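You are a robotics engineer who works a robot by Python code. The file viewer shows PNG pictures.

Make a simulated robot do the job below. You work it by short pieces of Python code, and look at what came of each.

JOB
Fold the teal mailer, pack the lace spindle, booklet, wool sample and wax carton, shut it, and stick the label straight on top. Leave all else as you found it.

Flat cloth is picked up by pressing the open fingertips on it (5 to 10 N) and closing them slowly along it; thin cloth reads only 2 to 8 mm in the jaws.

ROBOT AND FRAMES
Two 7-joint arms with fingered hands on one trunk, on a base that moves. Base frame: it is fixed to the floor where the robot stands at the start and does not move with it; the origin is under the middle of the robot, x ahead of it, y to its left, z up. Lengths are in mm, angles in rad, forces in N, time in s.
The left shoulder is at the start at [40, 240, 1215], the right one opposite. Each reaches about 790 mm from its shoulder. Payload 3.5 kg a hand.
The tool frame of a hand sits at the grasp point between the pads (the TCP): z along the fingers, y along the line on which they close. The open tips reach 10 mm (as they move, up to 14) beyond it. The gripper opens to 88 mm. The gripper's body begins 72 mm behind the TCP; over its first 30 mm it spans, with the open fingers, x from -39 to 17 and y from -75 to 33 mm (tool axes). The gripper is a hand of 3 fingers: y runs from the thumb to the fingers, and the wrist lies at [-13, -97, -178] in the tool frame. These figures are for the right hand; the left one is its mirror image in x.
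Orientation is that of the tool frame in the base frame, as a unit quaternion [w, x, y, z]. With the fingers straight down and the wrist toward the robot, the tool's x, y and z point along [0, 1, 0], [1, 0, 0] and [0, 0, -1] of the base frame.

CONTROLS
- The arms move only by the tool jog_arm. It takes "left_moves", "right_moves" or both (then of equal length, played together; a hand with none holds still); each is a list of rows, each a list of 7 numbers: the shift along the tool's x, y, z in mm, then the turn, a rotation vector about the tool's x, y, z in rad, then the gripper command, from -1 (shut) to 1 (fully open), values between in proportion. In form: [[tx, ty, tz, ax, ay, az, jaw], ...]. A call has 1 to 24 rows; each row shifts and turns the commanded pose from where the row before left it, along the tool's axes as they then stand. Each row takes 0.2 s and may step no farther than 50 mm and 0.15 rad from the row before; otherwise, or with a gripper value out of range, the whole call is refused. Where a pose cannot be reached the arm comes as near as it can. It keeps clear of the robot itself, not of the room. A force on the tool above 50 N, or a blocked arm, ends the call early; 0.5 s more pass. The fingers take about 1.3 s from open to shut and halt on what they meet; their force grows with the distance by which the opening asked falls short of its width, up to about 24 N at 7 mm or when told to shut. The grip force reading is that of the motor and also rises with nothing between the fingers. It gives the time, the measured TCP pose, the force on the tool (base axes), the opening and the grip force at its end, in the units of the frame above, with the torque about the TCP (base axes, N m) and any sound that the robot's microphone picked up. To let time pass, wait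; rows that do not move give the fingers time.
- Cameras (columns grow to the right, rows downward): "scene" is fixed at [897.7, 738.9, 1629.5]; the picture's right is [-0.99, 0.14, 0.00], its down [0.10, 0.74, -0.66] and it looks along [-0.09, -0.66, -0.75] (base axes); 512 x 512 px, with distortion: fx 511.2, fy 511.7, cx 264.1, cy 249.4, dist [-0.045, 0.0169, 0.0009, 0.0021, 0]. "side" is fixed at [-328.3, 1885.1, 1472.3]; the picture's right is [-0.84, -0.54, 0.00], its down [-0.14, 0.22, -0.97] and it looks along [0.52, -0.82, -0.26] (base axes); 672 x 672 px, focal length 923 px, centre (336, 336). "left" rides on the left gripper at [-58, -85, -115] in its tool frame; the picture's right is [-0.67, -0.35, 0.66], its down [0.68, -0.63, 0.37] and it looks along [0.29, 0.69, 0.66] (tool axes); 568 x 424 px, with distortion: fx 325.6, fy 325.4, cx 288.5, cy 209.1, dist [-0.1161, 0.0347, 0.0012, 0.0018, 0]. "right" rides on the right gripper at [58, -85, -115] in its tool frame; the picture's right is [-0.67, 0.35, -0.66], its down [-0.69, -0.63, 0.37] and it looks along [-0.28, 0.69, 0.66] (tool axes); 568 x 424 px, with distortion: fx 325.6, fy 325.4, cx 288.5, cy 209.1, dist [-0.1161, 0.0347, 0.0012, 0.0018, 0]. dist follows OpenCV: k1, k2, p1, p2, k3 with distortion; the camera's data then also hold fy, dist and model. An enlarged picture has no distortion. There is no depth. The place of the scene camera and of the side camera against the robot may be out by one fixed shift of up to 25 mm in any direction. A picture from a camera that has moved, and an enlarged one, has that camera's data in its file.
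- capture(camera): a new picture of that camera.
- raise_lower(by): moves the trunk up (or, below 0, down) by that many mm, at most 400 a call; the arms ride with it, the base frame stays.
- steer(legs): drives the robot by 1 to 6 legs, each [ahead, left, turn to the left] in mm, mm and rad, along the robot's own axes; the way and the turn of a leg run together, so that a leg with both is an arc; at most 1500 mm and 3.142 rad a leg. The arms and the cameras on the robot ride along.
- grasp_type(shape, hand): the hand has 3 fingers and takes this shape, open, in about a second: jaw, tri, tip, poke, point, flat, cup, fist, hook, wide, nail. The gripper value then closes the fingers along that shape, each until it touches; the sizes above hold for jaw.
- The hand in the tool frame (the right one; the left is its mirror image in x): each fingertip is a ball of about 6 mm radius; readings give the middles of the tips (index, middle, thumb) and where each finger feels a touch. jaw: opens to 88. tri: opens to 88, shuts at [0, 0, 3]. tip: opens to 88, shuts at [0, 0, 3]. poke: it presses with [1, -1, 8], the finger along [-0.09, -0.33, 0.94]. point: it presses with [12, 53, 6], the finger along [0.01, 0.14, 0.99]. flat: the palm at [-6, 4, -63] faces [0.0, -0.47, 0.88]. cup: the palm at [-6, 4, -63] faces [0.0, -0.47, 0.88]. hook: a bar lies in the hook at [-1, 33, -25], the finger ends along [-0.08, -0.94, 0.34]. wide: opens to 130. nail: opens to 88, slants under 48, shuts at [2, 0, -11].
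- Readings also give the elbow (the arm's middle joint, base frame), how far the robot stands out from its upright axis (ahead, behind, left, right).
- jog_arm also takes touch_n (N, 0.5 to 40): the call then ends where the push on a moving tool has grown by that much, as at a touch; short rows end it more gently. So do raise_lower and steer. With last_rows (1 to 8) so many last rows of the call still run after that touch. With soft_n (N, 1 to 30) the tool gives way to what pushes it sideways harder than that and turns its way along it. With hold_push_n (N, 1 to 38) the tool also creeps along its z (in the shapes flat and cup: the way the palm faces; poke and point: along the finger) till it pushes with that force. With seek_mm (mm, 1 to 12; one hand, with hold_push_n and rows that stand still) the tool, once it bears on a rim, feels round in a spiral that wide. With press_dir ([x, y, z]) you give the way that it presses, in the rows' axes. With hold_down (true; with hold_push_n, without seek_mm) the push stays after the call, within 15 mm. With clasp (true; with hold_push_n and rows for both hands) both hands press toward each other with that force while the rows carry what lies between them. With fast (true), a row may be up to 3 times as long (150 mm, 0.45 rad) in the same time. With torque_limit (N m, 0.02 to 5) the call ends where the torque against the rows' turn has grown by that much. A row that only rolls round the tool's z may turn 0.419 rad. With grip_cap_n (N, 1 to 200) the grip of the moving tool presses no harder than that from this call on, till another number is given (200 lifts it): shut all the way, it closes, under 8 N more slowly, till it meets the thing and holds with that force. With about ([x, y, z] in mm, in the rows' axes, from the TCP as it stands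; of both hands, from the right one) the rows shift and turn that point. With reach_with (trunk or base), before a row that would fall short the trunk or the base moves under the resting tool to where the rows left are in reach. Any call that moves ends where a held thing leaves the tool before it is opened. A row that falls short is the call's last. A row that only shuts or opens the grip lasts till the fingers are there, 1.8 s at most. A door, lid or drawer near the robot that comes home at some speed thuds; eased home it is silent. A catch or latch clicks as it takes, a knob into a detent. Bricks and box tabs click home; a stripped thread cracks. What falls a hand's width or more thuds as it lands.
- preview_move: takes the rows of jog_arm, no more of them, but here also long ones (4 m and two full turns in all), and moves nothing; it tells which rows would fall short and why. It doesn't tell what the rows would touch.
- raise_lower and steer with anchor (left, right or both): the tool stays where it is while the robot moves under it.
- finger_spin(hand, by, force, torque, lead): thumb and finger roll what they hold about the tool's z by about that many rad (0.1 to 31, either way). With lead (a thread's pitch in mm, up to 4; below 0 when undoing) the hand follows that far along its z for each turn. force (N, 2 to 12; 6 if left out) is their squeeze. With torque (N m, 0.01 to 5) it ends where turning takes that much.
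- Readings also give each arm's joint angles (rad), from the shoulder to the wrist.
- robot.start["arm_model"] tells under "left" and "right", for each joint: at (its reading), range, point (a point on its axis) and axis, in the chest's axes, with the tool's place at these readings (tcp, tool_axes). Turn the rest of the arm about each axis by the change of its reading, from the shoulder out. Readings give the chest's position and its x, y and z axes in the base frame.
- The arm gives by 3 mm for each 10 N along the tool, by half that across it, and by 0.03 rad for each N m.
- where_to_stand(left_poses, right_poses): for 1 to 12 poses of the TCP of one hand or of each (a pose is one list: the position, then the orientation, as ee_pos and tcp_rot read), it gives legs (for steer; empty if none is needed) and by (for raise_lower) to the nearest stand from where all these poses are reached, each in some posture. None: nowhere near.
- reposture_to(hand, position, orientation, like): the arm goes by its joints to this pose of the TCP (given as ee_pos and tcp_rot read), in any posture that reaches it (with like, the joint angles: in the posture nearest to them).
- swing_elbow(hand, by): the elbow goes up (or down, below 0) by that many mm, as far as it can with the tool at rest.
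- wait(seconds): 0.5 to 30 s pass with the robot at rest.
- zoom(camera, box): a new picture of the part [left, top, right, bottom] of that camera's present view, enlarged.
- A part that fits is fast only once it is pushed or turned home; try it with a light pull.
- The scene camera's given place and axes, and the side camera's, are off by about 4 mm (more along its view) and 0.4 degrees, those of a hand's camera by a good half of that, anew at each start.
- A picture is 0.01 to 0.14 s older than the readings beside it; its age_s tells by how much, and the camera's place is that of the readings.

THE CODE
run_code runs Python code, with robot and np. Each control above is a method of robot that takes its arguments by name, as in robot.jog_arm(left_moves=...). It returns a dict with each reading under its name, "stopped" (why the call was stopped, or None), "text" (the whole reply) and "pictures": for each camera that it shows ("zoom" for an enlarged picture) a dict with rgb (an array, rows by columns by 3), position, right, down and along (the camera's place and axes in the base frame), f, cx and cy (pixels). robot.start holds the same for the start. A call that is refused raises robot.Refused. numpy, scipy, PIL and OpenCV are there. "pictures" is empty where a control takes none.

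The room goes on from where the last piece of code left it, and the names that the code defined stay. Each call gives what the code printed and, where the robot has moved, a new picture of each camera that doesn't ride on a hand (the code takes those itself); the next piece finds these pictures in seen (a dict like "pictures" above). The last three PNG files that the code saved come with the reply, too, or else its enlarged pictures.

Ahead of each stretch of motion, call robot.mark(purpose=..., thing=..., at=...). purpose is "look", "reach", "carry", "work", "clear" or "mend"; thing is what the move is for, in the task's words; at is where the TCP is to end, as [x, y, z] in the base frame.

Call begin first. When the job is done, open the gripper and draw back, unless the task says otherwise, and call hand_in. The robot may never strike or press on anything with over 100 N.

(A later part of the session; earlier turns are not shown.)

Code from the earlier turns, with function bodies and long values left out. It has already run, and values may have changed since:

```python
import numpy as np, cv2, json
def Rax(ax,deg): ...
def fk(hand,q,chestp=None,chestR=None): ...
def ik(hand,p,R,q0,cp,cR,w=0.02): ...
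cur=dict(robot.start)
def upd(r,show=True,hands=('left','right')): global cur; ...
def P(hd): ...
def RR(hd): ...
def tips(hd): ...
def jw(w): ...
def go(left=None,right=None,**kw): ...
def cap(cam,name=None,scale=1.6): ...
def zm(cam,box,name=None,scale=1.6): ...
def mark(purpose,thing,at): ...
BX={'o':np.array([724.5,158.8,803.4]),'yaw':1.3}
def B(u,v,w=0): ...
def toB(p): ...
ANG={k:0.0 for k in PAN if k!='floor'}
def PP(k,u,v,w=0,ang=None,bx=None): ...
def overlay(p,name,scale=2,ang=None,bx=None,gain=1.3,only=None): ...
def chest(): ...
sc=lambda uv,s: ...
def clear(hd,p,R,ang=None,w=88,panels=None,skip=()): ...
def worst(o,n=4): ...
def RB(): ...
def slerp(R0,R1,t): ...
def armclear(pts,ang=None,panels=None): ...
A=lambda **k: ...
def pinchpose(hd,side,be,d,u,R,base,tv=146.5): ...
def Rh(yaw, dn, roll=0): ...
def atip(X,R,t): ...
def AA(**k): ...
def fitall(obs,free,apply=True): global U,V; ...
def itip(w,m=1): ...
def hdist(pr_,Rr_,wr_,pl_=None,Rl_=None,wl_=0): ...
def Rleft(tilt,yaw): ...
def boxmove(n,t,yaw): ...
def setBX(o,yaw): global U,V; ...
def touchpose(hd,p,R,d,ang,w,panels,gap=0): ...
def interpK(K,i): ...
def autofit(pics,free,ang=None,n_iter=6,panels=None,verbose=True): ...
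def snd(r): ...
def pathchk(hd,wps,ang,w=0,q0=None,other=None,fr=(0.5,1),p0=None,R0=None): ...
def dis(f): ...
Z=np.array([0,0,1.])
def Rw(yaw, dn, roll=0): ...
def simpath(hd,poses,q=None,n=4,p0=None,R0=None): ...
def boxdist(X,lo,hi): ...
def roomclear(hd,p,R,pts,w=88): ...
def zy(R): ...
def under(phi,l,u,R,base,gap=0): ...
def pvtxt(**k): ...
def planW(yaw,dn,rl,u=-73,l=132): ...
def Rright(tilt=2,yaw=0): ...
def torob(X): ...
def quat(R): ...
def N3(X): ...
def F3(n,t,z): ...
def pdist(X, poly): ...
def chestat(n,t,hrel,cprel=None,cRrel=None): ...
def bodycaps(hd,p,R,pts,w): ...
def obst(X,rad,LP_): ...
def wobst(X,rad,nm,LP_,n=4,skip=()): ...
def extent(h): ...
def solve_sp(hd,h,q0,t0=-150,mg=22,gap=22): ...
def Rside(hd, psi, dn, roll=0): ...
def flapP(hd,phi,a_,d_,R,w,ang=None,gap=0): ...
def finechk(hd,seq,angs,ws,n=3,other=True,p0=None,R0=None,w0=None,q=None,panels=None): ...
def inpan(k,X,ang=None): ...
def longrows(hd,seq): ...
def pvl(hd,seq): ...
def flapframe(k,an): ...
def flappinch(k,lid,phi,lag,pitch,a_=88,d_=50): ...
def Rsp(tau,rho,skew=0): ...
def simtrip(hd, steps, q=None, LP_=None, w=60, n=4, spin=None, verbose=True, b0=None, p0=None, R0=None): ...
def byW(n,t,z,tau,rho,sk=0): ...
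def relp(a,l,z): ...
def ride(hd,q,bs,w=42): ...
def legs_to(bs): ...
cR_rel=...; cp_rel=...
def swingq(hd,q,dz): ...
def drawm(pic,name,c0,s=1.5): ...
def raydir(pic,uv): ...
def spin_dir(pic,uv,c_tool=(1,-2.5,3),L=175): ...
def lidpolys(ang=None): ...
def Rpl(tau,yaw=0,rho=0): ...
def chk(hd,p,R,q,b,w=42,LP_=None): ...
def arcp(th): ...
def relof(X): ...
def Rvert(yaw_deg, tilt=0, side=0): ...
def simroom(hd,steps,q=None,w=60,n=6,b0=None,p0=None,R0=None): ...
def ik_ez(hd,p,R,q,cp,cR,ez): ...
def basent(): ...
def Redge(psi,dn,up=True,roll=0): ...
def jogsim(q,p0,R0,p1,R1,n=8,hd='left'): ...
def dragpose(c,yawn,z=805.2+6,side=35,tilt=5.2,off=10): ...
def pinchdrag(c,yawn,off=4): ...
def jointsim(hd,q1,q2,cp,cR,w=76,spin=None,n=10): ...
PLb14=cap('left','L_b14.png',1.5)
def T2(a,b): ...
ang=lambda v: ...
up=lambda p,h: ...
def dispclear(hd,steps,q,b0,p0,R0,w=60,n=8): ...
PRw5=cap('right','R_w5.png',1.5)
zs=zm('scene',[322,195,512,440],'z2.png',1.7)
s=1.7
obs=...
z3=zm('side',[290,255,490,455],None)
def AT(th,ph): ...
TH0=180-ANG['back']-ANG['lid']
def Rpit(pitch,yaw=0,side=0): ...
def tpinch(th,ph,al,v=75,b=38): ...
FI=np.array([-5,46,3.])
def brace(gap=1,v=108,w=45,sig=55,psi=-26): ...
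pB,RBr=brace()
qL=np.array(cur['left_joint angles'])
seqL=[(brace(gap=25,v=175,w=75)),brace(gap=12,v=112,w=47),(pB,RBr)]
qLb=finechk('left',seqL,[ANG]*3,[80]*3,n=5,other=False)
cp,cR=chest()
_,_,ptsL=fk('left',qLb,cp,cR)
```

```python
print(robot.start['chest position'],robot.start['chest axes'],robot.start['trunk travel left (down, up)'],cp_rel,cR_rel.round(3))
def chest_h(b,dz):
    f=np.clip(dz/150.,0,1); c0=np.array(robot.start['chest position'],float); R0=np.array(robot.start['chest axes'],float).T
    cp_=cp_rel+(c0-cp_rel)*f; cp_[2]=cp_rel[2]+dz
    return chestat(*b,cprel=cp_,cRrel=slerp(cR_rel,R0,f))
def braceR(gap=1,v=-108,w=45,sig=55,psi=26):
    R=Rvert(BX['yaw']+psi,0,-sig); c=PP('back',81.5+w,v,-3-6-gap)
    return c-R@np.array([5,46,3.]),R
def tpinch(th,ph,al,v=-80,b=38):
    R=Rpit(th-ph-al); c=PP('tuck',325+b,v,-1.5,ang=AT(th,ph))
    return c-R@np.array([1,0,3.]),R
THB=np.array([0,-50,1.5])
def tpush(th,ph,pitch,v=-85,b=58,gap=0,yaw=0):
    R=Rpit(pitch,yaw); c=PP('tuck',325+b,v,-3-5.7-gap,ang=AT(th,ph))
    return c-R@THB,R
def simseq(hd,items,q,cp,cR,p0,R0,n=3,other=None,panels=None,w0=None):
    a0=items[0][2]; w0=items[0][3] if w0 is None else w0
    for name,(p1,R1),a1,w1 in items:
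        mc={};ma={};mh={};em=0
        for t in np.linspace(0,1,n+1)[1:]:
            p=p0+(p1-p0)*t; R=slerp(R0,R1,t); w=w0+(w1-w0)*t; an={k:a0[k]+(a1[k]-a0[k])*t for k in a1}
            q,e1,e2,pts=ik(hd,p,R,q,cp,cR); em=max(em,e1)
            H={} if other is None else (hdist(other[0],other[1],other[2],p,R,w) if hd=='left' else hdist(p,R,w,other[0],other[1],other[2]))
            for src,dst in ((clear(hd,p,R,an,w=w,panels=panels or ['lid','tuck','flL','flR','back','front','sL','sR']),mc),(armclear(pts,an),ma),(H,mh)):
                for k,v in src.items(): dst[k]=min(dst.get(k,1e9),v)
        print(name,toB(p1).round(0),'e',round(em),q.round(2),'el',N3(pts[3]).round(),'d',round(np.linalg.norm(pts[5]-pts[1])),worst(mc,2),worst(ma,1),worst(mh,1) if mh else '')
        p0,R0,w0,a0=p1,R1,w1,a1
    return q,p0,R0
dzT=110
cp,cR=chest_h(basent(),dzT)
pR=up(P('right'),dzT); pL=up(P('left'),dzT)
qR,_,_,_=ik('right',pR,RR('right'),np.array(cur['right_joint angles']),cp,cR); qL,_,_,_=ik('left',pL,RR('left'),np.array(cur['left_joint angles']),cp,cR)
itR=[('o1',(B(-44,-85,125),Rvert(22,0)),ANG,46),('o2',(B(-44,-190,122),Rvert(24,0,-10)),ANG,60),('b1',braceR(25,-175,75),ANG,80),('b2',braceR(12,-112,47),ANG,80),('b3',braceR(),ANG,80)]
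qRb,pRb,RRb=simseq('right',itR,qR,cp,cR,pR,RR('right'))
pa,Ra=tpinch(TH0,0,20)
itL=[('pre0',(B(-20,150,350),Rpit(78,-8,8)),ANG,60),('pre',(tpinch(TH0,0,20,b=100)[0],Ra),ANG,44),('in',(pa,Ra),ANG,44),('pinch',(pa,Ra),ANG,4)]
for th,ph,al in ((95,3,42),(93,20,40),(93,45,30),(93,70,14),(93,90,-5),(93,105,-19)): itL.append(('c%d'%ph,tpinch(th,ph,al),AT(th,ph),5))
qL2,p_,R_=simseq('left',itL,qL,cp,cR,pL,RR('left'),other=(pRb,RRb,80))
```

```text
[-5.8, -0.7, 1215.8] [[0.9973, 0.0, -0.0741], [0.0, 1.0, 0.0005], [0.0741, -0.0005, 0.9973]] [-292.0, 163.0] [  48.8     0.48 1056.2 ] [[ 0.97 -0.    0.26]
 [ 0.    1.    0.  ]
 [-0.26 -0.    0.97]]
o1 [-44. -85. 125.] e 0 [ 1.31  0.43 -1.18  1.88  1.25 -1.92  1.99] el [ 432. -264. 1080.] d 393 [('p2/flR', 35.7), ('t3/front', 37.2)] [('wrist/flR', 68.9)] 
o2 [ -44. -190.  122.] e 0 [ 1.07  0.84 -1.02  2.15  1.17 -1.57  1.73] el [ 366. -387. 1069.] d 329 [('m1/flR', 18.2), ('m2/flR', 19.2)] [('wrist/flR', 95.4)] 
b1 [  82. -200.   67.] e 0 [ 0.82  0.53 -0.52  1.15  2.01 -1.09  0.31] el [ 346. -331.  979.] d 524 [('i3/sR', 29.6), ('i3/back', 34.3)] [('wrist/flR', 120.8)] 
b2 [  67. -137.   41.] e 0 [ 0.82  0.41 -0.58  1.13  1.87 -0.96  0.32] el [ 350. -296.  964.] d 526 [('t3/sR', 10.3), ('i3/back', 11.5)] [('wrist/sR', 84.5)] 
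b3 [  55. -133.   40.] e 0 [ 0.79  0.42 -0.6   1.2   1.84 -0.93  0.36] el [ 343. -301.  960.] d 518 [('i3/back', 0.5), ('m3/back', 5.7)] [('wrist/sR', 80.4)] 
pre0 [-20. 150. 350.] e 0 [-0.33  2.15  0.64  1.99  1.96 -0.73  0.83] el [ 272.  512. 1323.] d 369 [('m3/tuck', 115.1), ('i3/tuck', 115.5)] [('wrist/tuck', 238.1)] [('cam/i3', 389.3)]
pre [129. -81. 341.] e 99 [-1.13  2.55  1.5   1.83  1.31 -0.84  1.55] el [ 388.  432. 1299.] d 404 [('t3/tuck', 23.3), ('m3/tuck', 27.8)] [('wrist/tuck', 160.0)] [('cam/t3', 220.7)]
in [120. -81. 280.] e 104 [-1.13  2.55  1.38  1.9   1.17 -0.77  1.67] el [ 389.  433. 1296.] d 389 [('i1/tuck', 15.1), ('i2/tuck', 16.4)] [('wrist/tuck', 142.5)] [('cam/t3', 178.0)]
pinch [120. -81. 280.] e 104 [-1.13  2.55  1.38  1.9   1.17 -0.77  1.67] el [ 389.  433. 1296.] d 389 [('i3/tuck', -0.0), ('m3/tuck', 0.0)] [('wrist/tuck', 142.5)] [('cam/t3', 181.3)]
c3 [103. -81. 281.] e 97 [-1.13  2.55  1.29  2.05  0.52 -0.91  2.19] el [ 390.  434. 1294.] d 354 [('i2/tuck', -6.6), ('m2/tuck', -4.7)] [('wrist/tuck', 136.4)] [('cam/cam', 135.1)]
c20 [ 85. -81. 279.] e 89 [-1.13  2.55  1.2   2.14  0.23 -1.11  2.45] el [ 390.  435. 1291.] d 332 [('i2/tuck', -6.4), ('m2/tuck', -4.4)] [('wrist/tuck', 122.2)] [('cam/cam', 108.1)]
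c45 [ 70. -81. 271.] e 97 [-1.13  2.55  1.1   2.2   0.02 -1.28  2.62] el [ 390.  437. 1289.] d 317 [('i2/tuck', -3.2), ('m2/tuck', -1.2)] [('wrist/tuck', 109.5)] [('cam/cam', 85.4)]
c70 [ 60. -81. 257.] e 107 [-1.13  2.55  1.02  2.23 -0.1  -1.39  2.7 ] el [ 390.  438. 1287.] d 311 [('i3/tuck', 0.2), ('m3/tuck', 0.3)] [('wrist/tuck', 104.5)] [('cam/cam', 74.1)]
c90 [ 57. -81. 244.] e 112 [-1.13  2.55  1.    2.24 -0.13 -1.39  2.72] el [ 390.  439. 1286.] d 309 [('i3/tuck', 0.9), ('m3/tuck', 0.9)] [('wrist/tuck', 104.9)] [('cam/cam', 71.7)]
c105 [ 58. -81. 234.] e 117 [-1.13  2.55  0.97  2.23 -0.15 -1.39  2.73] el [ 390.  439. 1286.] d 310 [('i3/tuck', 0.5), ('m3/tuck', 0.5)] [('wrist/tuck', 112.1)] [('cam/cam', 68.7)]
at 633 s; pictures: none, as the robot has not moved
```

```python
def chest_h(b,dz):
    f=np.clip(dz/160.,0,1); c0=np.array(robot.start['chest position'],float); R0=np.array(robot.start['chest axes'],float).T
    cp_=cp_rel+(c0-cp_rel)*f; cp_[2]=cp_rel[2]+dz
    return chestat(*b,cprel=cp_,cRrel=slerp(cR_rel,R0,f))
cp,cR=chest_h(basent(),dzT)
ppre=tpinch(TH0,0,20,b=100)[0]
qnat=np.array([0.9,0.5,-0.3,1.5,1.5,-1.5,1.2])
for ez in (1080,1160):
    q1=ik_ez('left',ppre,Ra,qnat,cp,cR,ez); p,R,pts=fk('left',q1,cp,cR); print(ez,q1.round(2),np.linalg.norm(p-ppre).round(1),N3(pts[3]).round())
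    q2,p_,R_=simseq('left',itL[2:],q1,cp,cR,ppre,Ra,other=(pRb,RRb,80))
    it2=[('rel',(p_+RB()@np.array([-55,0,25.]),Rpit(25)),AT(95,55),70),('over',(B(-10,-85,330),Rpit(70)),AT(95,55),88),('C0',tpush(95,55,95,gap=8,b=55),AT(95,55),88)]
    for th,ph,pit in ((80,57,92),(65,62,88),(50,70,80),(38,85,68),(30,98,58),(24,98,55),(15,94,55)): it2.append(('p%d'%th,tpush(th,ph,pit),AT(th,ph),88))
    simseq('left',it2,q2,cp,cR,p_,R_,other=(pRb,RRb,80)); print()
```

```text
1080 [ 1.34  0.08 -0.09  1.46  0.83 -2.26  1.2 ] 0.0 [ 477.  183. 1080.]
in [120. -81. 280.] e 0 [ 1.18  0.08 -0.18  1.57  0.77 -2.17  1.19] el [ 461.  200. 1033.] d 456 [('i1/tuck', 15.1), ('i2/tuck', 16.4)] [('wrist/tuck', 77.3)] [('cam/t3', 178.0)]
pinch [120. -81. 280.] e 0 [ 1.18  0.08 -0.18  1.57  0.77 -2.17  1.19] el [ 461.  200. 1033.] d 456 [('i3/tuck', -0.0), ('m3/tuck', 0.0)] [('wrist/tuck', 77.3)] [('cam/t3', 181.3)]
c3 [103. -81. 281.] e 0 [ 0.94  0.28 -0.49  1.92  0.31 -1.68  1.25] el [436. 274. 980.] d 384 [('i2/tuck', -6.6), ('m2/tuck', -4.7)] [('wrist/tuck', 81.5)] [('cam/cam', 135.1)]
c20 [ 85. -81. 279.] e 0 [ 0.83  0.39 -0.67  2.01 -0.12 -1.44  1.41] el [415. 312. 961.] d 363 [('i2/tuck', -6.4), ('m2/tuck', -4.4)] [('wrist/flR', 84.3)] [('cam/cam', 108.1)]
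c45 [ 70. -81. 271.] e 0 [ 0.75  0.45 -0.81  1.98 -0.58 -1.3   1.67] el [397. 335. 949.] d 370 [('i2/tuck', -3.2), ('m2/tuck', -1.2)] [('wrist/flR', 71.5)] [('cam/cam', 85.4)]
c70 [ 60. -81. 257.] e 0 [ 0.72  0.47 -0.89  1.91 -0.87 -1.29  1.89] el [387. 342. 942.] d 387 [('i3/tuck', 0.2), ('m3/tuck', 0.3)] [('wrist/front', 67.0)] [('cam/cam', 74.1)]
c90 [ 57. -81. 244.] e 0 [ 0.7   0.46 -0.92  1.88 -0.93 -1.3   1.95] el [382. 343. 938.] d 393 [('i3/tuck', 0.9), ('m3/tuck', 0.9)] [('wrist/front', 52.9)] [('cam/cam', 71.7)]
c105 [ 58. -81. 234.] e 0 [ 0.69  0.46 -0.93  1.84 -0.99 -1.3   2.01] el [380. 342. 936.] d 401 [('i3/tuck', 0.5), ('m3/tuck', 0.5)] [('wrist/front', 40.2)] [('cam/cam', 68.7)]
rel [  3. -81. 259.] e 0 [ 0.64  0.43 -0.84  2.23 -0.43 -1.49  1.52] el [367. 340. 926.] d 310 [('m3/tuck', -5.1), ('i3/tuck', -4.1)] [('wrist/front', 76.0)] [('cam/cam', 89.1)]
over [-10. -85. 330.] e 0 [ 1.01 -0.38 -0.07  2.15  0.47 -2.56  1.02] el [373.  98. 991.] d 331 [('m3/tuck', 21.4), ('i3/tuck', 22.0)] [('elbow/front', 110.8)] [('cam/t3', 146.3)]
C0 [121. -85. 285.] e 0 [ 1.38 -0.16  0.25  1.26  0.61 -2.37  1.04] el [ 452.  125. 1080.] d 508 [('t3/tuck', 8.1), ('t2/tuck', 18.7)] [('wrist/tuck', 86.6)] [('cam/t3', 171.5)]
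p80 [ 62. -85. 268.] e 0 [ 1.19 -0.33  0.22  1.65  0.57 -2.56  1.05] el [ 407.  100. 1027.] d 442 [('t3/tuck', 0.2), ('t2/tuck', 16.4)] [('fore/tuck', 82.0)] [('cam/t3', 153.2)]
p65 [ 15. -85. 240.] e 0 [ 0.95 -0.38  0.04  1.91  0.56 -2.58  1.06] el [367. 105. 979.] d 386 [('t3/tuck', -1.0), ('t2/tuck', 15.4)] [('fore/tuck', 80.7)] [('cam/t3', 140.2)]
p50 [-21. -85. 201.] e 0 [ 0.66 -0.25 -0.25  2.13  0.49 -2.39  1.08] el [330. 154. 921.] d 334 [('t3/tuck', -1.1), ('t2/tuck', 14.5)] [('fore/tuck', 86.8)] [('cam/i3', 119.1)]
p38 [-35. -85. 163.] e 0 [ 0.48  0.04 -0.54  2.25  0.29 -2.01  1.16] el [308. 243. 886.] d 306 [('t3/tuck', -0.8), ('t2/tuck', 12.8)] [('wrist/tuck', 86.3)] [('cam/i3', 109.5)]
p30 [-35. -85. 138.] e 0 [ 0.42  0.23 -0.71  2.24  0.03 -1.72  1.28] el [300. 301. 882.] d 308 [('t3/tuck', -0.3), ('t2/tuck', 10.3)] [('wrist/lid', 75.8)] [('cam/i3', 107.3)]
p24 [-39. -85. 123.] e 0 [ 0.39  0.28 -0.78  2.22 -0.09 -1.63  1.34] el [293. 318. 882.] d 312 [('t3/tuck', -0.1), ('t3/front', 7.0)] [('wrist/tuck', 72.7)] [('cam/i2', 106.0)]
p15 [-43. -85.  97.] e 0 [ 0.36  0.32 -0.82  2.18 -0.16 -1.56  1.4 ] el [285. 330. 881.] d 323 [('t3/front', -7.5), ('t2/front', -4.3)] [('wrist/tuck', 67.6)] [('t2/i3', 93.6)]

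1160 [ 1.52  0.53 -0.68  1.47  1.31 -1.99  1.53] 0.0 [ 505.  283. 1160.]
in [120. -81. 280.] e 0 [ 1.39  0.54 -0.73  1.58  1.21 -1.92  1.57] el [ 499.  298. 1121.] d 454 [('i1/tuck', 15.1), ('i2/tuck', 16.4)] [('wrist/tuck', 77.3)] [('cam/t3', 178.0)]
pinch [120. -81. 280.] e 0 [ 1.39  0.54 -0.73  1.58  1.21 -1.92  1.57] el [ 499.  298. 1121.] d 454 [('i3/tuck', -0.0), ('m3/tuck', 0.0)] [('wrist/tuck', 77.3)] [('cam/t3', 181.3)]
c3 [103. -81. 281.] e 0 [ 1.21  0.63 -0.88  1.94  0.56 -1.74  1.75] el [ 480.  339. 1077.] d 381 [('i2/tuck', -6.6), ('m2/tuck', -4.7)] [('wrist/tuck', 81.5)] [('cam/cam', 135.1)]
c20 [ 85. -81. 279.] e 0 [ 1.12  0.66 -1.02  2.03  0.12 -1.69  1.9 ] el [ 466.  355. 1054.] d 360 [('i2/tuck', -6.4), ('m2/tuck', -4.4)] [('wrist/flR', 84.3)] [('cam/cam', 108.1)]
c45 [ 70. -81. 271.] e 0 [ 1.06  0.66 -1.17  1.99 -0.28 -1.69  2.09] el [ 455.  360. 1035.] d 367 [('i2/tuck', -3.2), ('m2/tuck', -1.2)] [('wrist/flR', 71.5)] [('cam/cam', 85.4)]
c70 [ 60. -81. 257.] e 0 [ 1.02  0.64 -1.25  1.92 -0.52 -1.73  2.23] el [ 448.  358. 1021.] d 385 [('i3/tuck', 0.2), ('m3/tuck', 0.3)] [('wrist/front', 67.0)] [('cam/cam', 74.1)]
c90 [ 57. -81. 244.] e 0 [ 1.    0.63 -1.27  1.89 -0.56 -1.74  2.26] el [ 444.  357. 1014.] d 391 [('i3/tuck', 0.9), ('m3/tuck', 0.9)] [('wrist/front', 52.9)] [('cam/cam', 71.7)]
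c105 [ 58. -81. 234.] e 0 [ 0.99  0.62 -1.29  1.85 -0.6  -1.75  2.3 ] el [ 442.  355. 1009.] d 399 [('i3/tuck', 0.5), ('m3/tuck', 0.5)] [('wrist/front', 40.2)] [('cam/cam', 68.7)]
rel [  3. -81. 259.] e 0 [ 0.95  0.65 -1.13  2.25 -0.15 -1.88  1.97] el [ 435.  368. 1006.] d 307 [('m3/tuck', -5.1), ('i3/tuck', -4.1)] [('wrist/front', 76.1)] [('cam/cam', 89.1)]
over [-10. -85. 330.] e 0 [ 1.04 -0.18 -0.17  2.15  0.91 -2.84  1.47] el [409. 144. 991.] d 330 [('m3/tuck', 21.4), ('i3/tuck', 22.0)] [('elbow/front', 97.3)] [('cam/t3', 146.3)]
C0 [121. -85. 285.] e 0 [ 1.36  0.04 -0.05  1.26  0.99 -2.41  1.29] el [ 475.  173. 1084.] d 508 [('t3/tuck', 8.1), ('t2/tuck', 18.7)] [('fore/tuck', 84.9)] [('cam/t3', 171.5)]
p80 [ 62. -85. 268.] e 0 [ 1.16 -0.13  0.01  1.64  0.99 -2.72  1.42] el [ 435.  148. 1022.] d 442 [('t3/tuck', 0.2), ('t2/tuck', 16.4)] [('fore/tuck', 72.0)] [('cam/t3', 153.2)]
p65 [ 15. -85. 240.] e 0 [ 0.96 -0.19 -0.1   1.91  0.95 -2.78  1.44] el [396. 149. 973.] d 386 [('t3/tuck', -1.0), ('t2/tuck', 15.4)] [('fore/tuck', 70.0)] [('cam/t3', 140.2)]
p50 [-21. -85. 201.] e 0 [ 0.74 -0.02 -0.37  2.14  0.83 -2.55  1.46] el [372. 210. 927.] d 333 [('t3/tuck', -1.1), ('t2/tuck', 14.5)] [('fore/tuck', 75.0)] [('cam/i3', 119.1)]
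p38 [-35. -85. 163.] e 0 [ 0.64  0.27 -0.67  2.26  0.52 -2.15  1.52] el [363. 296. 914.] d 304 [('t3/tuck', -0.8), ('t2/tuck', 12.8)] [('wrist/tuck', 86.3)] [('cam/i3', 109.5)]
p30 [-35. -85. 138.] e 0 [ 0.61  0.43 -0.88  2.25  0.21 -1.9   1.63] el [359. 340. 920.] d 305 [('t3/tuck', -0.3), ('t2/tuck', 10.3)] [('wrist/tuck', 75.8)] [('cam/i3', 107.3)]
p24 [-39. -85. 123.] e 0 [ 0.59  0.47 -0.95  2.23  0.08 -1.83  1.68] el [354. 352. 920.] d 310 [('t3/tuck', -0.1), ('t3/front', 7.0)] [('wrist/tuck', 72.7)] [('cam/i2', 106.0)]
p15 [-43. -85.  97.] e 0 [ 0.57  0.49 -1.01  2.19  0.01 -1.77  1.73] el [347. 360. 918.] d 321 [('t3/front', -7.5), ('t2/front', -4.3)] [('wrist/lid', 67.6)] [('t2/i3', 93.6)]
at 633 s; pictures: none, as the robot has not moved
```

```python
mark('clear','wax carton',up(P('right'),115))
r=go(right=[(P('right'),None,jw(48),-2),(up(P('right'),8),None,jw(48),-1)],grip_cap_n=200,show=False)
r=robot.raise_lower(by=110); upd(r)
print(toB(P('right')),N3(P('left')),cur['chest position'],cur['left_joint angles'],N3(np.array(cur['left_elbow'])),cur['right_joint angles'])
PRx5=cap('right','R_x5.png',1.5)
```

```text
t 637.1 stopped: None
 left pos [449.4, 556.2, 1106.8] F [-0.2, 0.8, 0.9] T [0.01, 0.02, 0.03] w 75.2 g 0.0
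 right pos [590.7, 231.9, 936.0] F [0.5, -0.1, 0.3] T [-0.01, 0.01, 0.01] w 47.5 g 0.1
  stops so far: 1, the hardest at 52 N
[ 18.15 -46.09 132.6 ] [ 575.8  424.  1106.8] [103.6, 72.5, 1173.7] [-0.267, 1.625, 0.67, 1.93, 2.066, -1.353, 0.901] [ 216.8  578.5 1202.1] [1.276, 0.169, -1.002, 1.478, 1.152, -2.065, 2.028]
at 637 s; pictures: scene, side, R_x5.png
```

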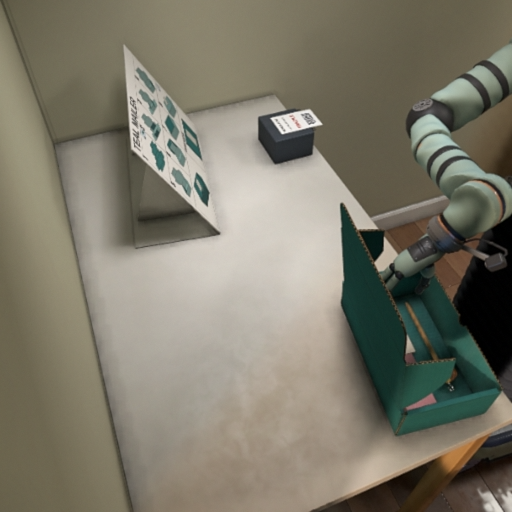

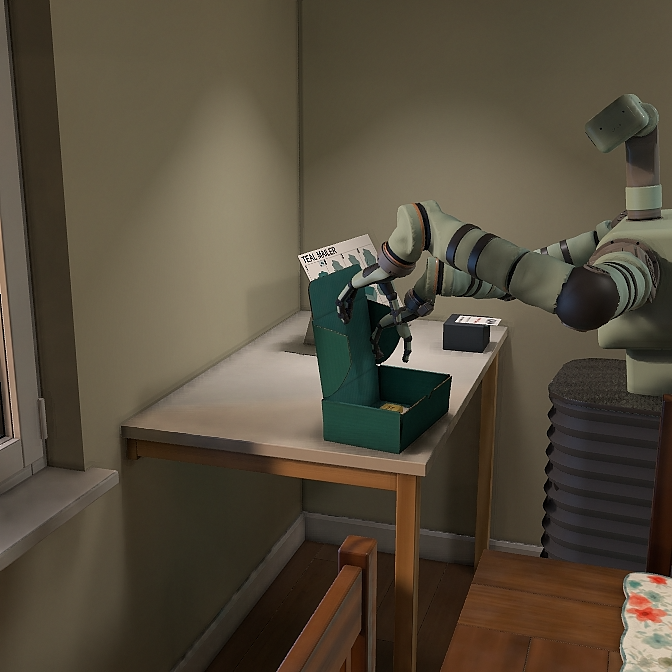

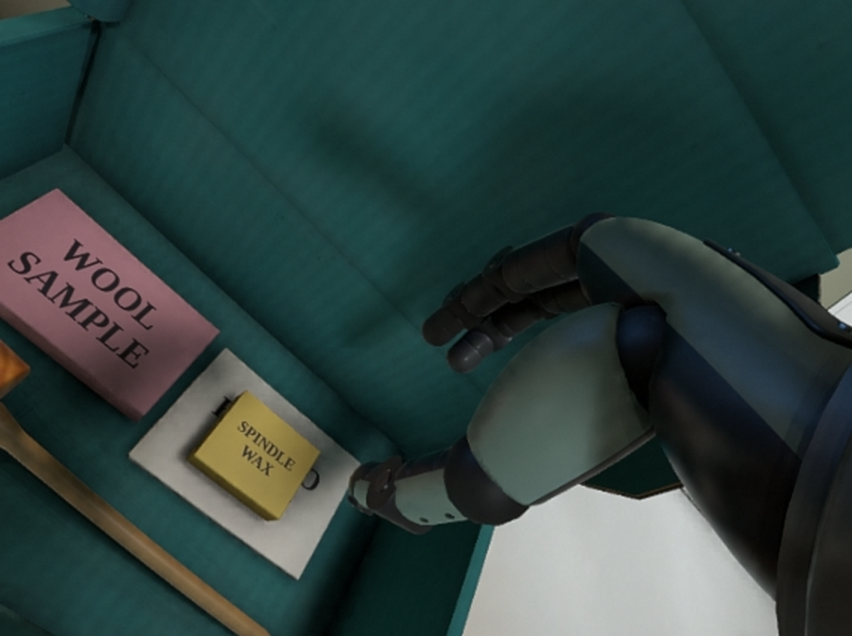

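```python
x,y,h=cur['robot x, y, heading']; cp,cR=chest()
cp_rel=Rax(Z,-np.degrees(h))@(cp-np.array([x,y,0])); cR_rel=Rax(Z,-np.degrees(h))@cR; print(cp_rel)
itR=[('o1',(B(-46,-90,130),Rvert(22,0)),ANG,50),('o2',(B(-42,-185,122),Rvert(26,0,-14)),ANG,62),('b1',braceR(22,-170,72),ANG,80),('b2',braceR(10,-112,47),ANG,80),('b3',braceR(4),ANG,80)]
qRb,pRb,RRb=simseq('right',itR,np.array(cur['right_joint angles']),cp,cR,P('right'),RR('right'),n=6,w0=48)
pvl('right',[i[1] for i in itR])
pa,Ra=tpinch(TH0,0,18); ppre=tpinch(TH0,0,18,b=102)[0]
qL=np.array(cur['left_joint angles'])
q1=ik_ez('left',ppre,Ra,qnat,cp,cR,1180); print(qL,q1.round(2))
jointsim('left',qL,q1,cp,cR,w=76,n=12)
```

```text
[   8.88    5.11 1173.7 ]
o1 [-46. -90. 130.] e 0 [ 1.14  0.38 -1.02  1.91  1.2  -2.05  1.9 ] el [ 411. -258. 1041.] d 387 [('p2/flR', 33.7), ('m1/flR', 33.9)] [('wrist/flR', 68.3)] 
o2 [ -42. -185.  122.] e 0 [ 0.86  0.74 -0.81  2.12  1.16 -1.58  1.53] el [ 338. -374. 1023.] d 338 [('m1/flR', 17.3), ('m2/flR', 18.3)] [('wrist/flR', 95.9)] 
b1 [  79. -195.   65.] e 0 [ 0.78  0.46 -0.43  1.13  1.95 -1.14  0.31] el [ 341. -313.  975.] d 527 [('i3/sR', 23.9), ('i3/back', 27.7)] [('wrist/flR', 119.8)] 
b2 [  65. -137.   41.] e 0 [ 0.77  0.35 -0.49  1.11  1.82 -1.03  0.3 ] el [ 343. -282.  962.] d 529 [('i3/back', 9.5), ('t3/sR', 10.3)] [('wrist/tR', 84.6)] 
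b3 [  58. -133.   40.] e 0 [ 0.76  0.35 -0.5   1.15  1.8  -1.01  0.32] el [ 339. -282.  959.] d 525 [('i3/back', 3.5), ('t3/sR', 6.3)] [('wrist/tR', 80.4)] 
every row is in reach
[-0.27  1.62  0.67  1.93  2.07 -1.35  0.9 ] [ 1.54  0.54 -0.75  1.43  1.36 -1.94  1.54]
    [ 574.  426. 1108.] tilt 15 elb [ 218.  578. 1200.]
    [ 623.  436. 1065.] tilt 24 elb [ 263.  566. 1115.]
    [ 693.  342. 1036.] tilt 27 elb [ 359.  509. 1070.]
    [ 740.  183. 1064.] tilt 19 elb [ 457.  409. 1095.]
    [ 736.   23. 1147.] tilt 9 elb [ 504.  287. 1180.]
[('p2/tuck', 4.0), ('m1/tuck', 5.3)] [('upper/chair', 105.3), ('elbow/chair', 140.8)]
at 637 s; pictures: scene, side
```

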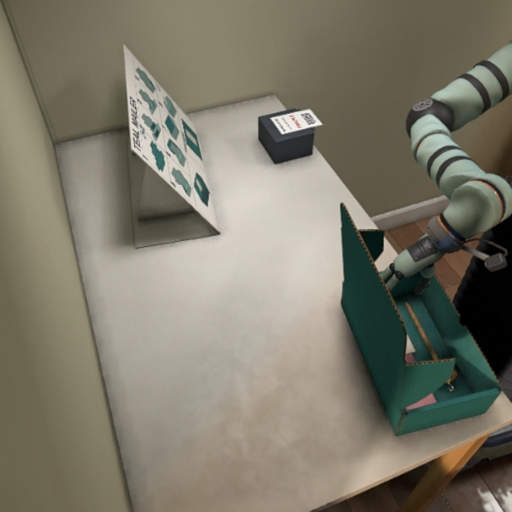

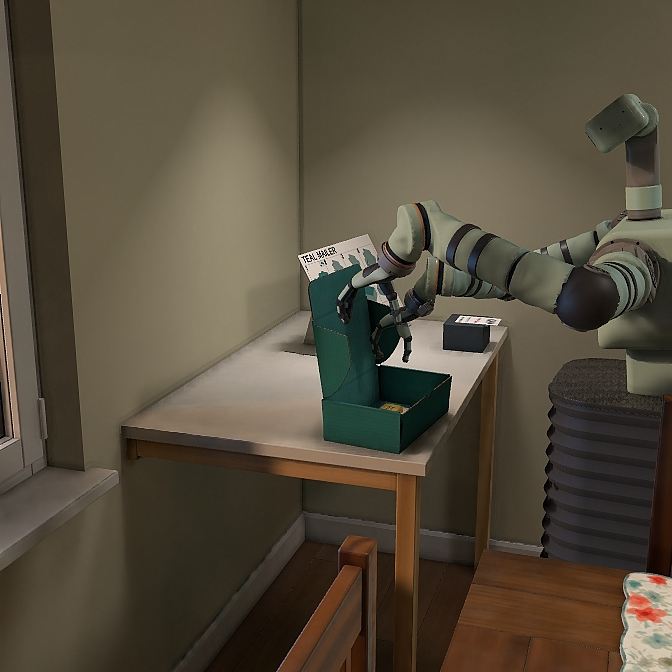

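```python
for pi_,Ri_ in [(B(-10,-10,360),Rpit(72,-5,10)),(B(10,20,385),Rpit(75,-5,10))]:
    for ez in (1170,):
        q1=ik_ez('left',pi_,Ri_,qnat,cp,cR,ez); print(q1.round(2))
        jointsim('left',qL,q1,cp,cR,w=76,n=12)
        simseq('left',[('pre',(ppre,Ra),ANG,44),('in',(pa,Ra),ANG,44)],q1,cp,cR,pi_,Ri_,n=6,w0=75)
```

```text
[ 1.27  1.05 -0.58  2.23  1.53 -1.84  1.77]
    [ 574.  426. 1108.] tilt 15 elb [ 218.  578. 1200.]
    [ 589.  387. 1090.] tilt 18 elb [ 253.  573. 1152.]
    [ 612.  312. 1091.] tilt 19 elb [ 314.  550. 1123.]
    [ 622.  215. 1118.] tilt 18 elb [ 387.  506. 1128.]
    [ 608.  114. 1163.] tilt 21 elb [ 449.  446. 1170.]
[('m3/flL', 76.0), ('i3/flL', 76.2)] [('upper/chair', 114.5), ('elbow/chair', 157.5)]
pre [130. -81. 343.] e 0 [ 1.58  0.58 -0.83  1.43  1.39 -1.89  1.55] el [ 504.  293. 1193.] d 482 [('t3/tuck', 25.1), ('m3/tuck', 27.6)] [('wrist/tuck', 121.1)] 
in [120. -81. 280.] e 0 [ 1.45  0.59 -0.88  1.54  1.28 -1.83  1.61] el [ 501.  308. 1155.] d 461 [('i1/tuck', 16.2), ('i2/tuck', 17.7)] [('wrist/tuck', 76.2)] 
[ 1.27  1.04 -0.46  2.09  1.66 -1.88  1.62]
    [ 574.  426. 1108.] tilt 15 elb [ 218.  578. 1200.]
    [ 592.  396. 1099.] tilt 19 elb [ 252.  573. 1152.]
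    [ 619.  330. 1106.] tilt 20 elb [ 314.  550. 1123.]
    [ 637.  240. 1137.] tilt 19 elb [ 386.  507. 1127.]
    [ 632.  141. 1188.] tilt 18 elb [ 449.  446. 1170.]
[('m3/tuck', 75.7), ('i3/tuck', 78.9)] [('upper/chair', 114.4), ('elbow/chair', 157.4)]
pre [130. -81. 343.] e 0 [ 1.55  0.56 -0.78  1.43  1.37 -1.92  1.54] el [ 504.  289. 1184.] d 482 [('t3/tuck', 25.1), ('m3/tuck', 32.4)] [('wrist/tuck', 121.1)] 
in [120. -81. 280.] e 0 [ 1.42  0.57 -0.83  1.54  1.26 -1.86  1.59] el [ 500.  304. 1145.] d 462 [('i1/tuck', 16.2), ('i2/tuck', 17.7)] [('wrist/tuck', 76.2)]
at 637 s; pictures: none, as the robot has not moved
```

```python
mark('reach','teal mailer',braceR(1)[0])
r=go(right=[(itR[0][1][0],itR[0][1][1],jw(50),30),(itR[1][1][0],itR[1][1][1],jw(62),32),(itR[2][1][0],itR[2][1][1],jw(80),28),(itR[3][1][0],itR[3][1][1],jw(80),18)])
print(toB(P('right')),cur['right_joint angles'],[toB(t).round(1) for t in tips('right')])
PRb=cap('right','R_br.png',1.5); overlay(PRb,'ov1.png',1.5)
if not r['stopped']:
    mark('reach','teal mailer',pa)
    r=robot.reposture_to(hand='left',position=[float(v) for v in pi_],orientation=[float(v) for v in quat(Ri_)],like=[float(v) for v in q1]); upd(r)
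    print(cur['left_joint angles'],N3(np.array(cur['left_elbow'])),toB(P('left')))
    PLt=cap('left',None); overlay(PLt,'ov2.png',1.5)
```

```text
t 640.4 stopped: None
 left pos [448.7, 556.9, 1108.4] F [0.1, 0.6, -0.1] T [-0.02, 0.02, 0.01] w 75.2 g 0.0
 right pos [645.7, 146.8, 845.1] F [0.7, -0.6, -0.5] T [-0.03, -0.03, 0.0] w 80.5 g 0.0
  right joints allow a turn about the tool's z of: [1.92, -0.698]
  stops so far: 1, the hardest at 52 N
[  63.67 -136.62   41.7 ] [0.792, 0.401, -0.578, 1.138, 1.878, -0.963, 0.307] [array([ 103.4, -111.4,   43.6]), array([ 105.4, -120.1,   32.5]), array([  21.9, -155.1,   39.8])]
t 643.2 stopped: None
 left pos [576.6, 296.4, 1188.3] F [0.6, 0.1, 0.3] T [0.01, 0.03, 0.0] w 75.2 g 0.1
 right pos [646.1, 146.4, 844.8] F [0.1, 0.5, -0.2] T [-0.01, -0.04, -0.01] w 80.5 g 0.2
  stops so far: 1, the hardest at 52 N
[1.403, 1.213, -0.67, 2.098, 1.66, -1.646, 1.6] [ 426.8  467.4 1214.7] [ 11.08  19.55 384.9 ]
at 643 s; pictures: scene, side, R_br.png, ov1.png, ov2.png
```

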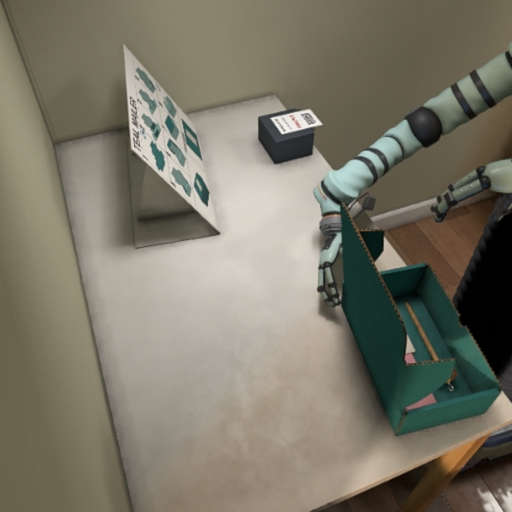

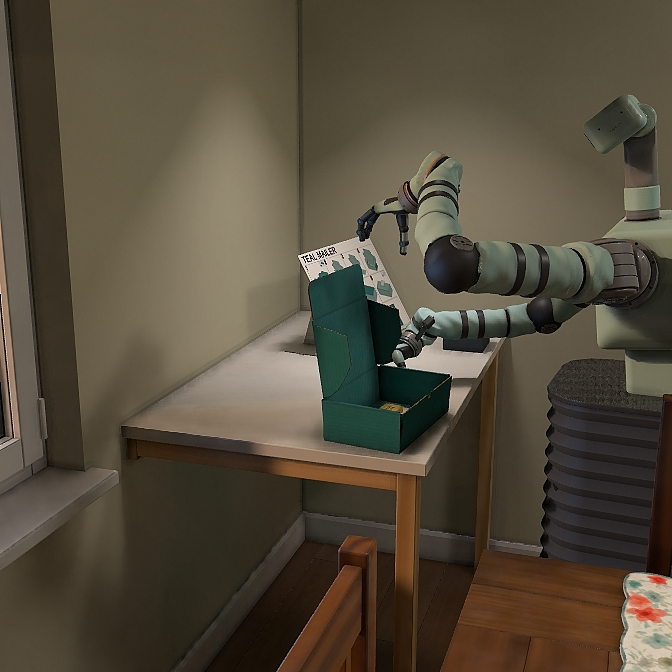

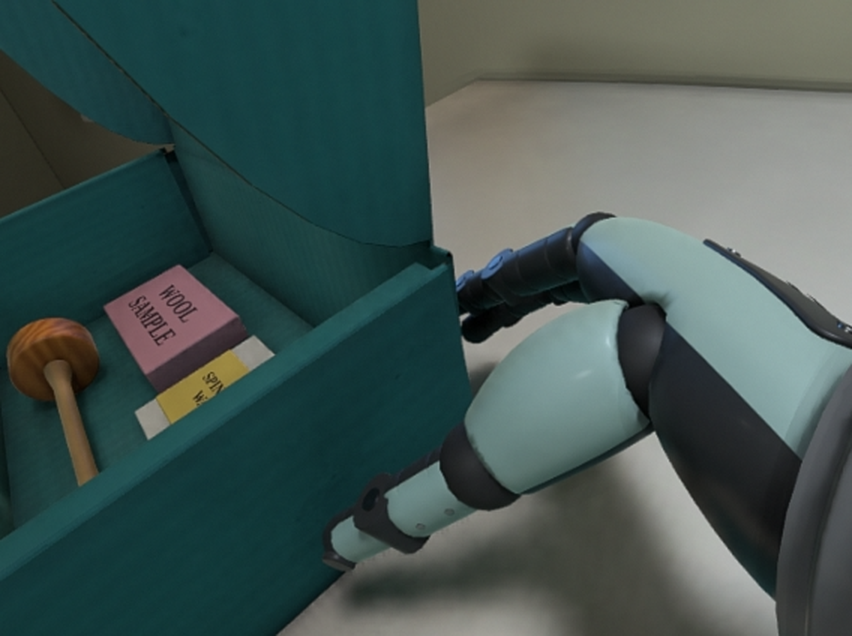

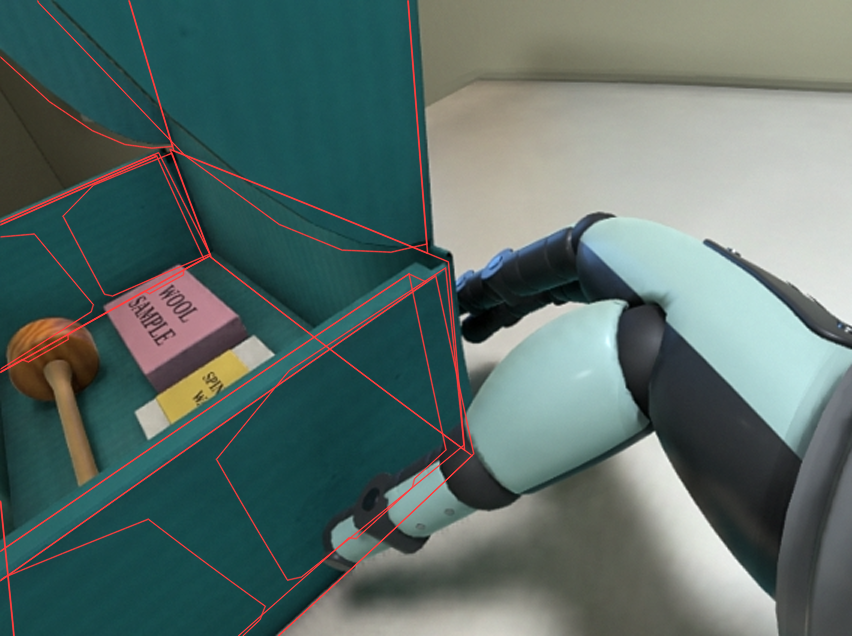

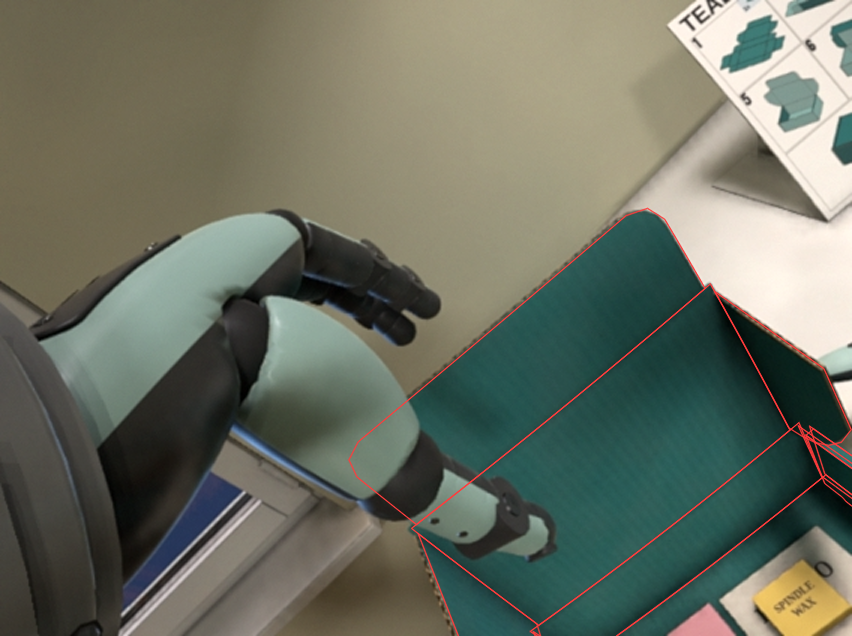

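```python
cp,cR=chest(); pRb,RRb=braceR(0.5)
itL=[('pre',(ppre,Ra),ANG,44),('in',(pa,Ra),ANG,44),('pinch',(pa,Ra),ANG,4)]
CRE=((96,2,33),(93,14,34),(92,30,32),(92,50,25),(92,70,12),(92,90,-5),(92,104,-17))
for th,ph,al in CRE: itL.append(('c%d'%ph,tpinch(th,ph,al),AT(th,ph),5))
q2,p_,R_=simseq('left',itL,np.array(cur['left_joint angles']),cp,cR,P('left'),RR('left'),n=4,other=(pRb,RRb,80),w0=75)
pvl('left',[i[1] for i in itL if i[0]!='pinch'])
```

```text
pre [130. -81. 343.] e 0 [ 1.65  0.65 -0.96  1.44  1.45 -1.78  1.57] el [ 502.  302. 1216.] d 479 [('t3/tuck', 25.1), ('m3/tuck', 33.9)] [('wrist/tuck', 121.1)] [('cam/t3', 222.9)]
in [120. -81. 280.] e 0 [ 1.53  0.66 -1.01  1.55  1.33 -1.73  1.64] el [ 501.  316. 1180.] d 459 [('i1/tuck', 16.2), ('i2/tuck', 17.7)] [('wrist/tuck', 76.2)] [('cam/t3', 178.7)]
pinch [120. -81. 280.] e 0 [ 1.53  0.66 -1.01  1.55  1.33 -1.73  1.64] el [ 501.  316. 1180.] d 459 [('i3/tuck', 0.1), ('m3/tuck', 0.1)] [('wrist/tuck', 76.2)] [('cam/t3', 181.1)]
c2 [108. -81. 281.] e 0 [ 1.42  0.73 -1.06  1.84  0.9  -1.71  1.85] el [ 493.  344. 1152.] d 401 [('i2/tuck', -0.8), ('i3/tuck', -0.4)] [('wrist/tuck', 78.2)] [('cam/cam', 154.9)]
c14 [ 89. -81. 281.] e 0 [ 1.31  0.74 -1.14  2.01  0.52 -1.77  2.02] el [ 485.  357. 1123.] d 365 [('i2/tuck', -1.4), ('i3/tuck', -0.5)] [('wrist/tuck', 85.2)] [('cam/cam', 128.9)]
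c30 [ 75. -81. 277.] e 0 [ 1.24  0.73 -1.25  2.04  0.14 -1.81  2.16] el [ 477.  361. 1098.] d 356 [('i2/tuck', -1.1), ('i3/tuck', -0.5)] [('wrist/flR', 84.0)] [('cam/cam', 104.9)]
c50 [ 64. -81. 268.] e 0 [ 1.18  0.7  -1.37  1.99 -0.17 -1.87  2.3 ] el [ 471.  358. 1076.] d 369 [('i3/tuck', -0.2), ('m3/tuck', -0.1)] [('wrist/flR', 72.8)] [('cam/cam', 85.5)]
c70 [ 57. -81. 256.] e 0 [ 1.14  0.67 -1.42  1.92 -0.33 -1.92  2.4 ] el [ 466.  354. 1061.] d 384 [('i3/tuck', 0.3), ('m3/tuck', 0.4)] [('wrist/flR', 70.8)] [('cam/cam', 76.8)]
c90 [ 54. -81. 243.] e 0 [ 1.12  0.64 -1.45  1.86 -0.41 -1.94  2.45] el [ 462.  351. 1050.] d 397 [('i3/tuck', 0.9), ('m3/tuck', 0.9)] [('wrist/front', 50.2)] [('cam/cam', 71.9)]
c104 [ 55. -81. 234.] e 0 [ 1.1   0.62 -1.47  1.81 -0.46 -1.95  2.5 ] el [ 460.  347. 1044.] d 408 [('i3/tuck', 0.6), ('m3/tuck', 0.6)] [('wrist/front', 34.6)] [('cam/cam', 68.3)]
every row is in reach
at 643 s; pictures: scene, side
```

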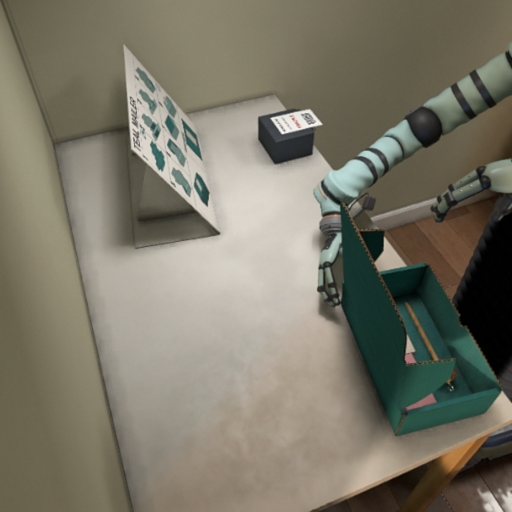

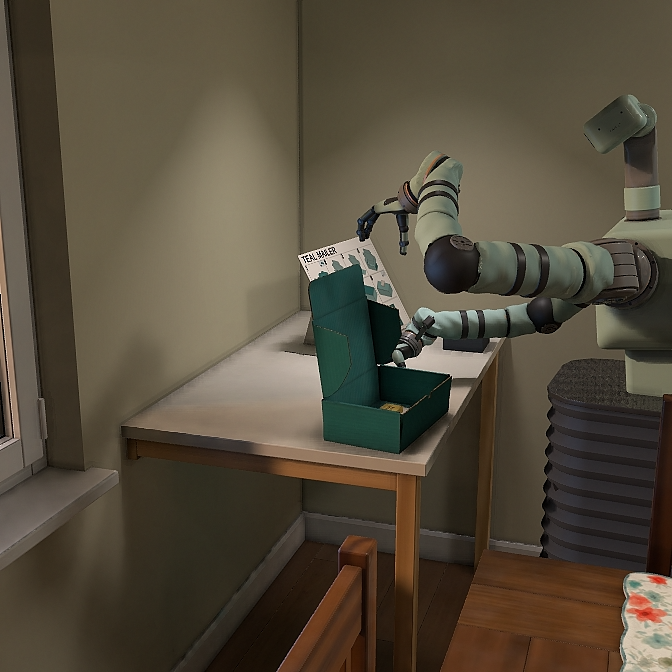

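```python
mark('reach','teal mailer',pa)
r=go(left=[(ppre,Ra,jw(44),26),(pa,Ra,jw(44),14)],right=[(pRb,RRb,jw(80),-6)])
print(toB(P('left'))-toB(pa),[toB(t).round(1) for t in tips('left')],[toB(t).round(1) for t in tips('right')],cur['left_joint angles'])
PLt=cap('left',None); overlay(PLt,'ov2.png',1.5)
Sc=cap('scene'); zs=zm('scene',[300,170,440,330],None); overlay(zs,'ov1.png',1.6)
```

```text
t 646.7 stopped: None
 left pos [696.2, 208.8, 1082.2] F [0.4, 0.4, -0.3] T [-0.01, 0.01, -0.01] w 44.2 g 0.0
 right pos [636.3, 148.9, 845.5] F [0.4, 0.2, -1.2] T [-0.04, -0.02, -0.05] w 80.5 g 0.1
  left joints allow a turn about the tool's z of: [1.92, -1.571]
  right joints allow a turn about the tool's z of: [1.92, -0.698]
  stops so far: 1, the hardest at 52 N
[ 0.56  0.59 -1.36] [array([149.3, -85.6, 279.7]), array([148.5, -71.7, 280.1]), array([ 92.4, -81. , 270.7])] [array([  94.3, -108.3,   44.2]), array([  96.4, -117. ,   33.1]), array([  12.8, -152.1,   39.9])] [1.538, 0.67, -1.014, 1.569, 1.337, -1.735, 1.651]
at 647 s; pictures: scene, side, ov2.png, ov1.png
```

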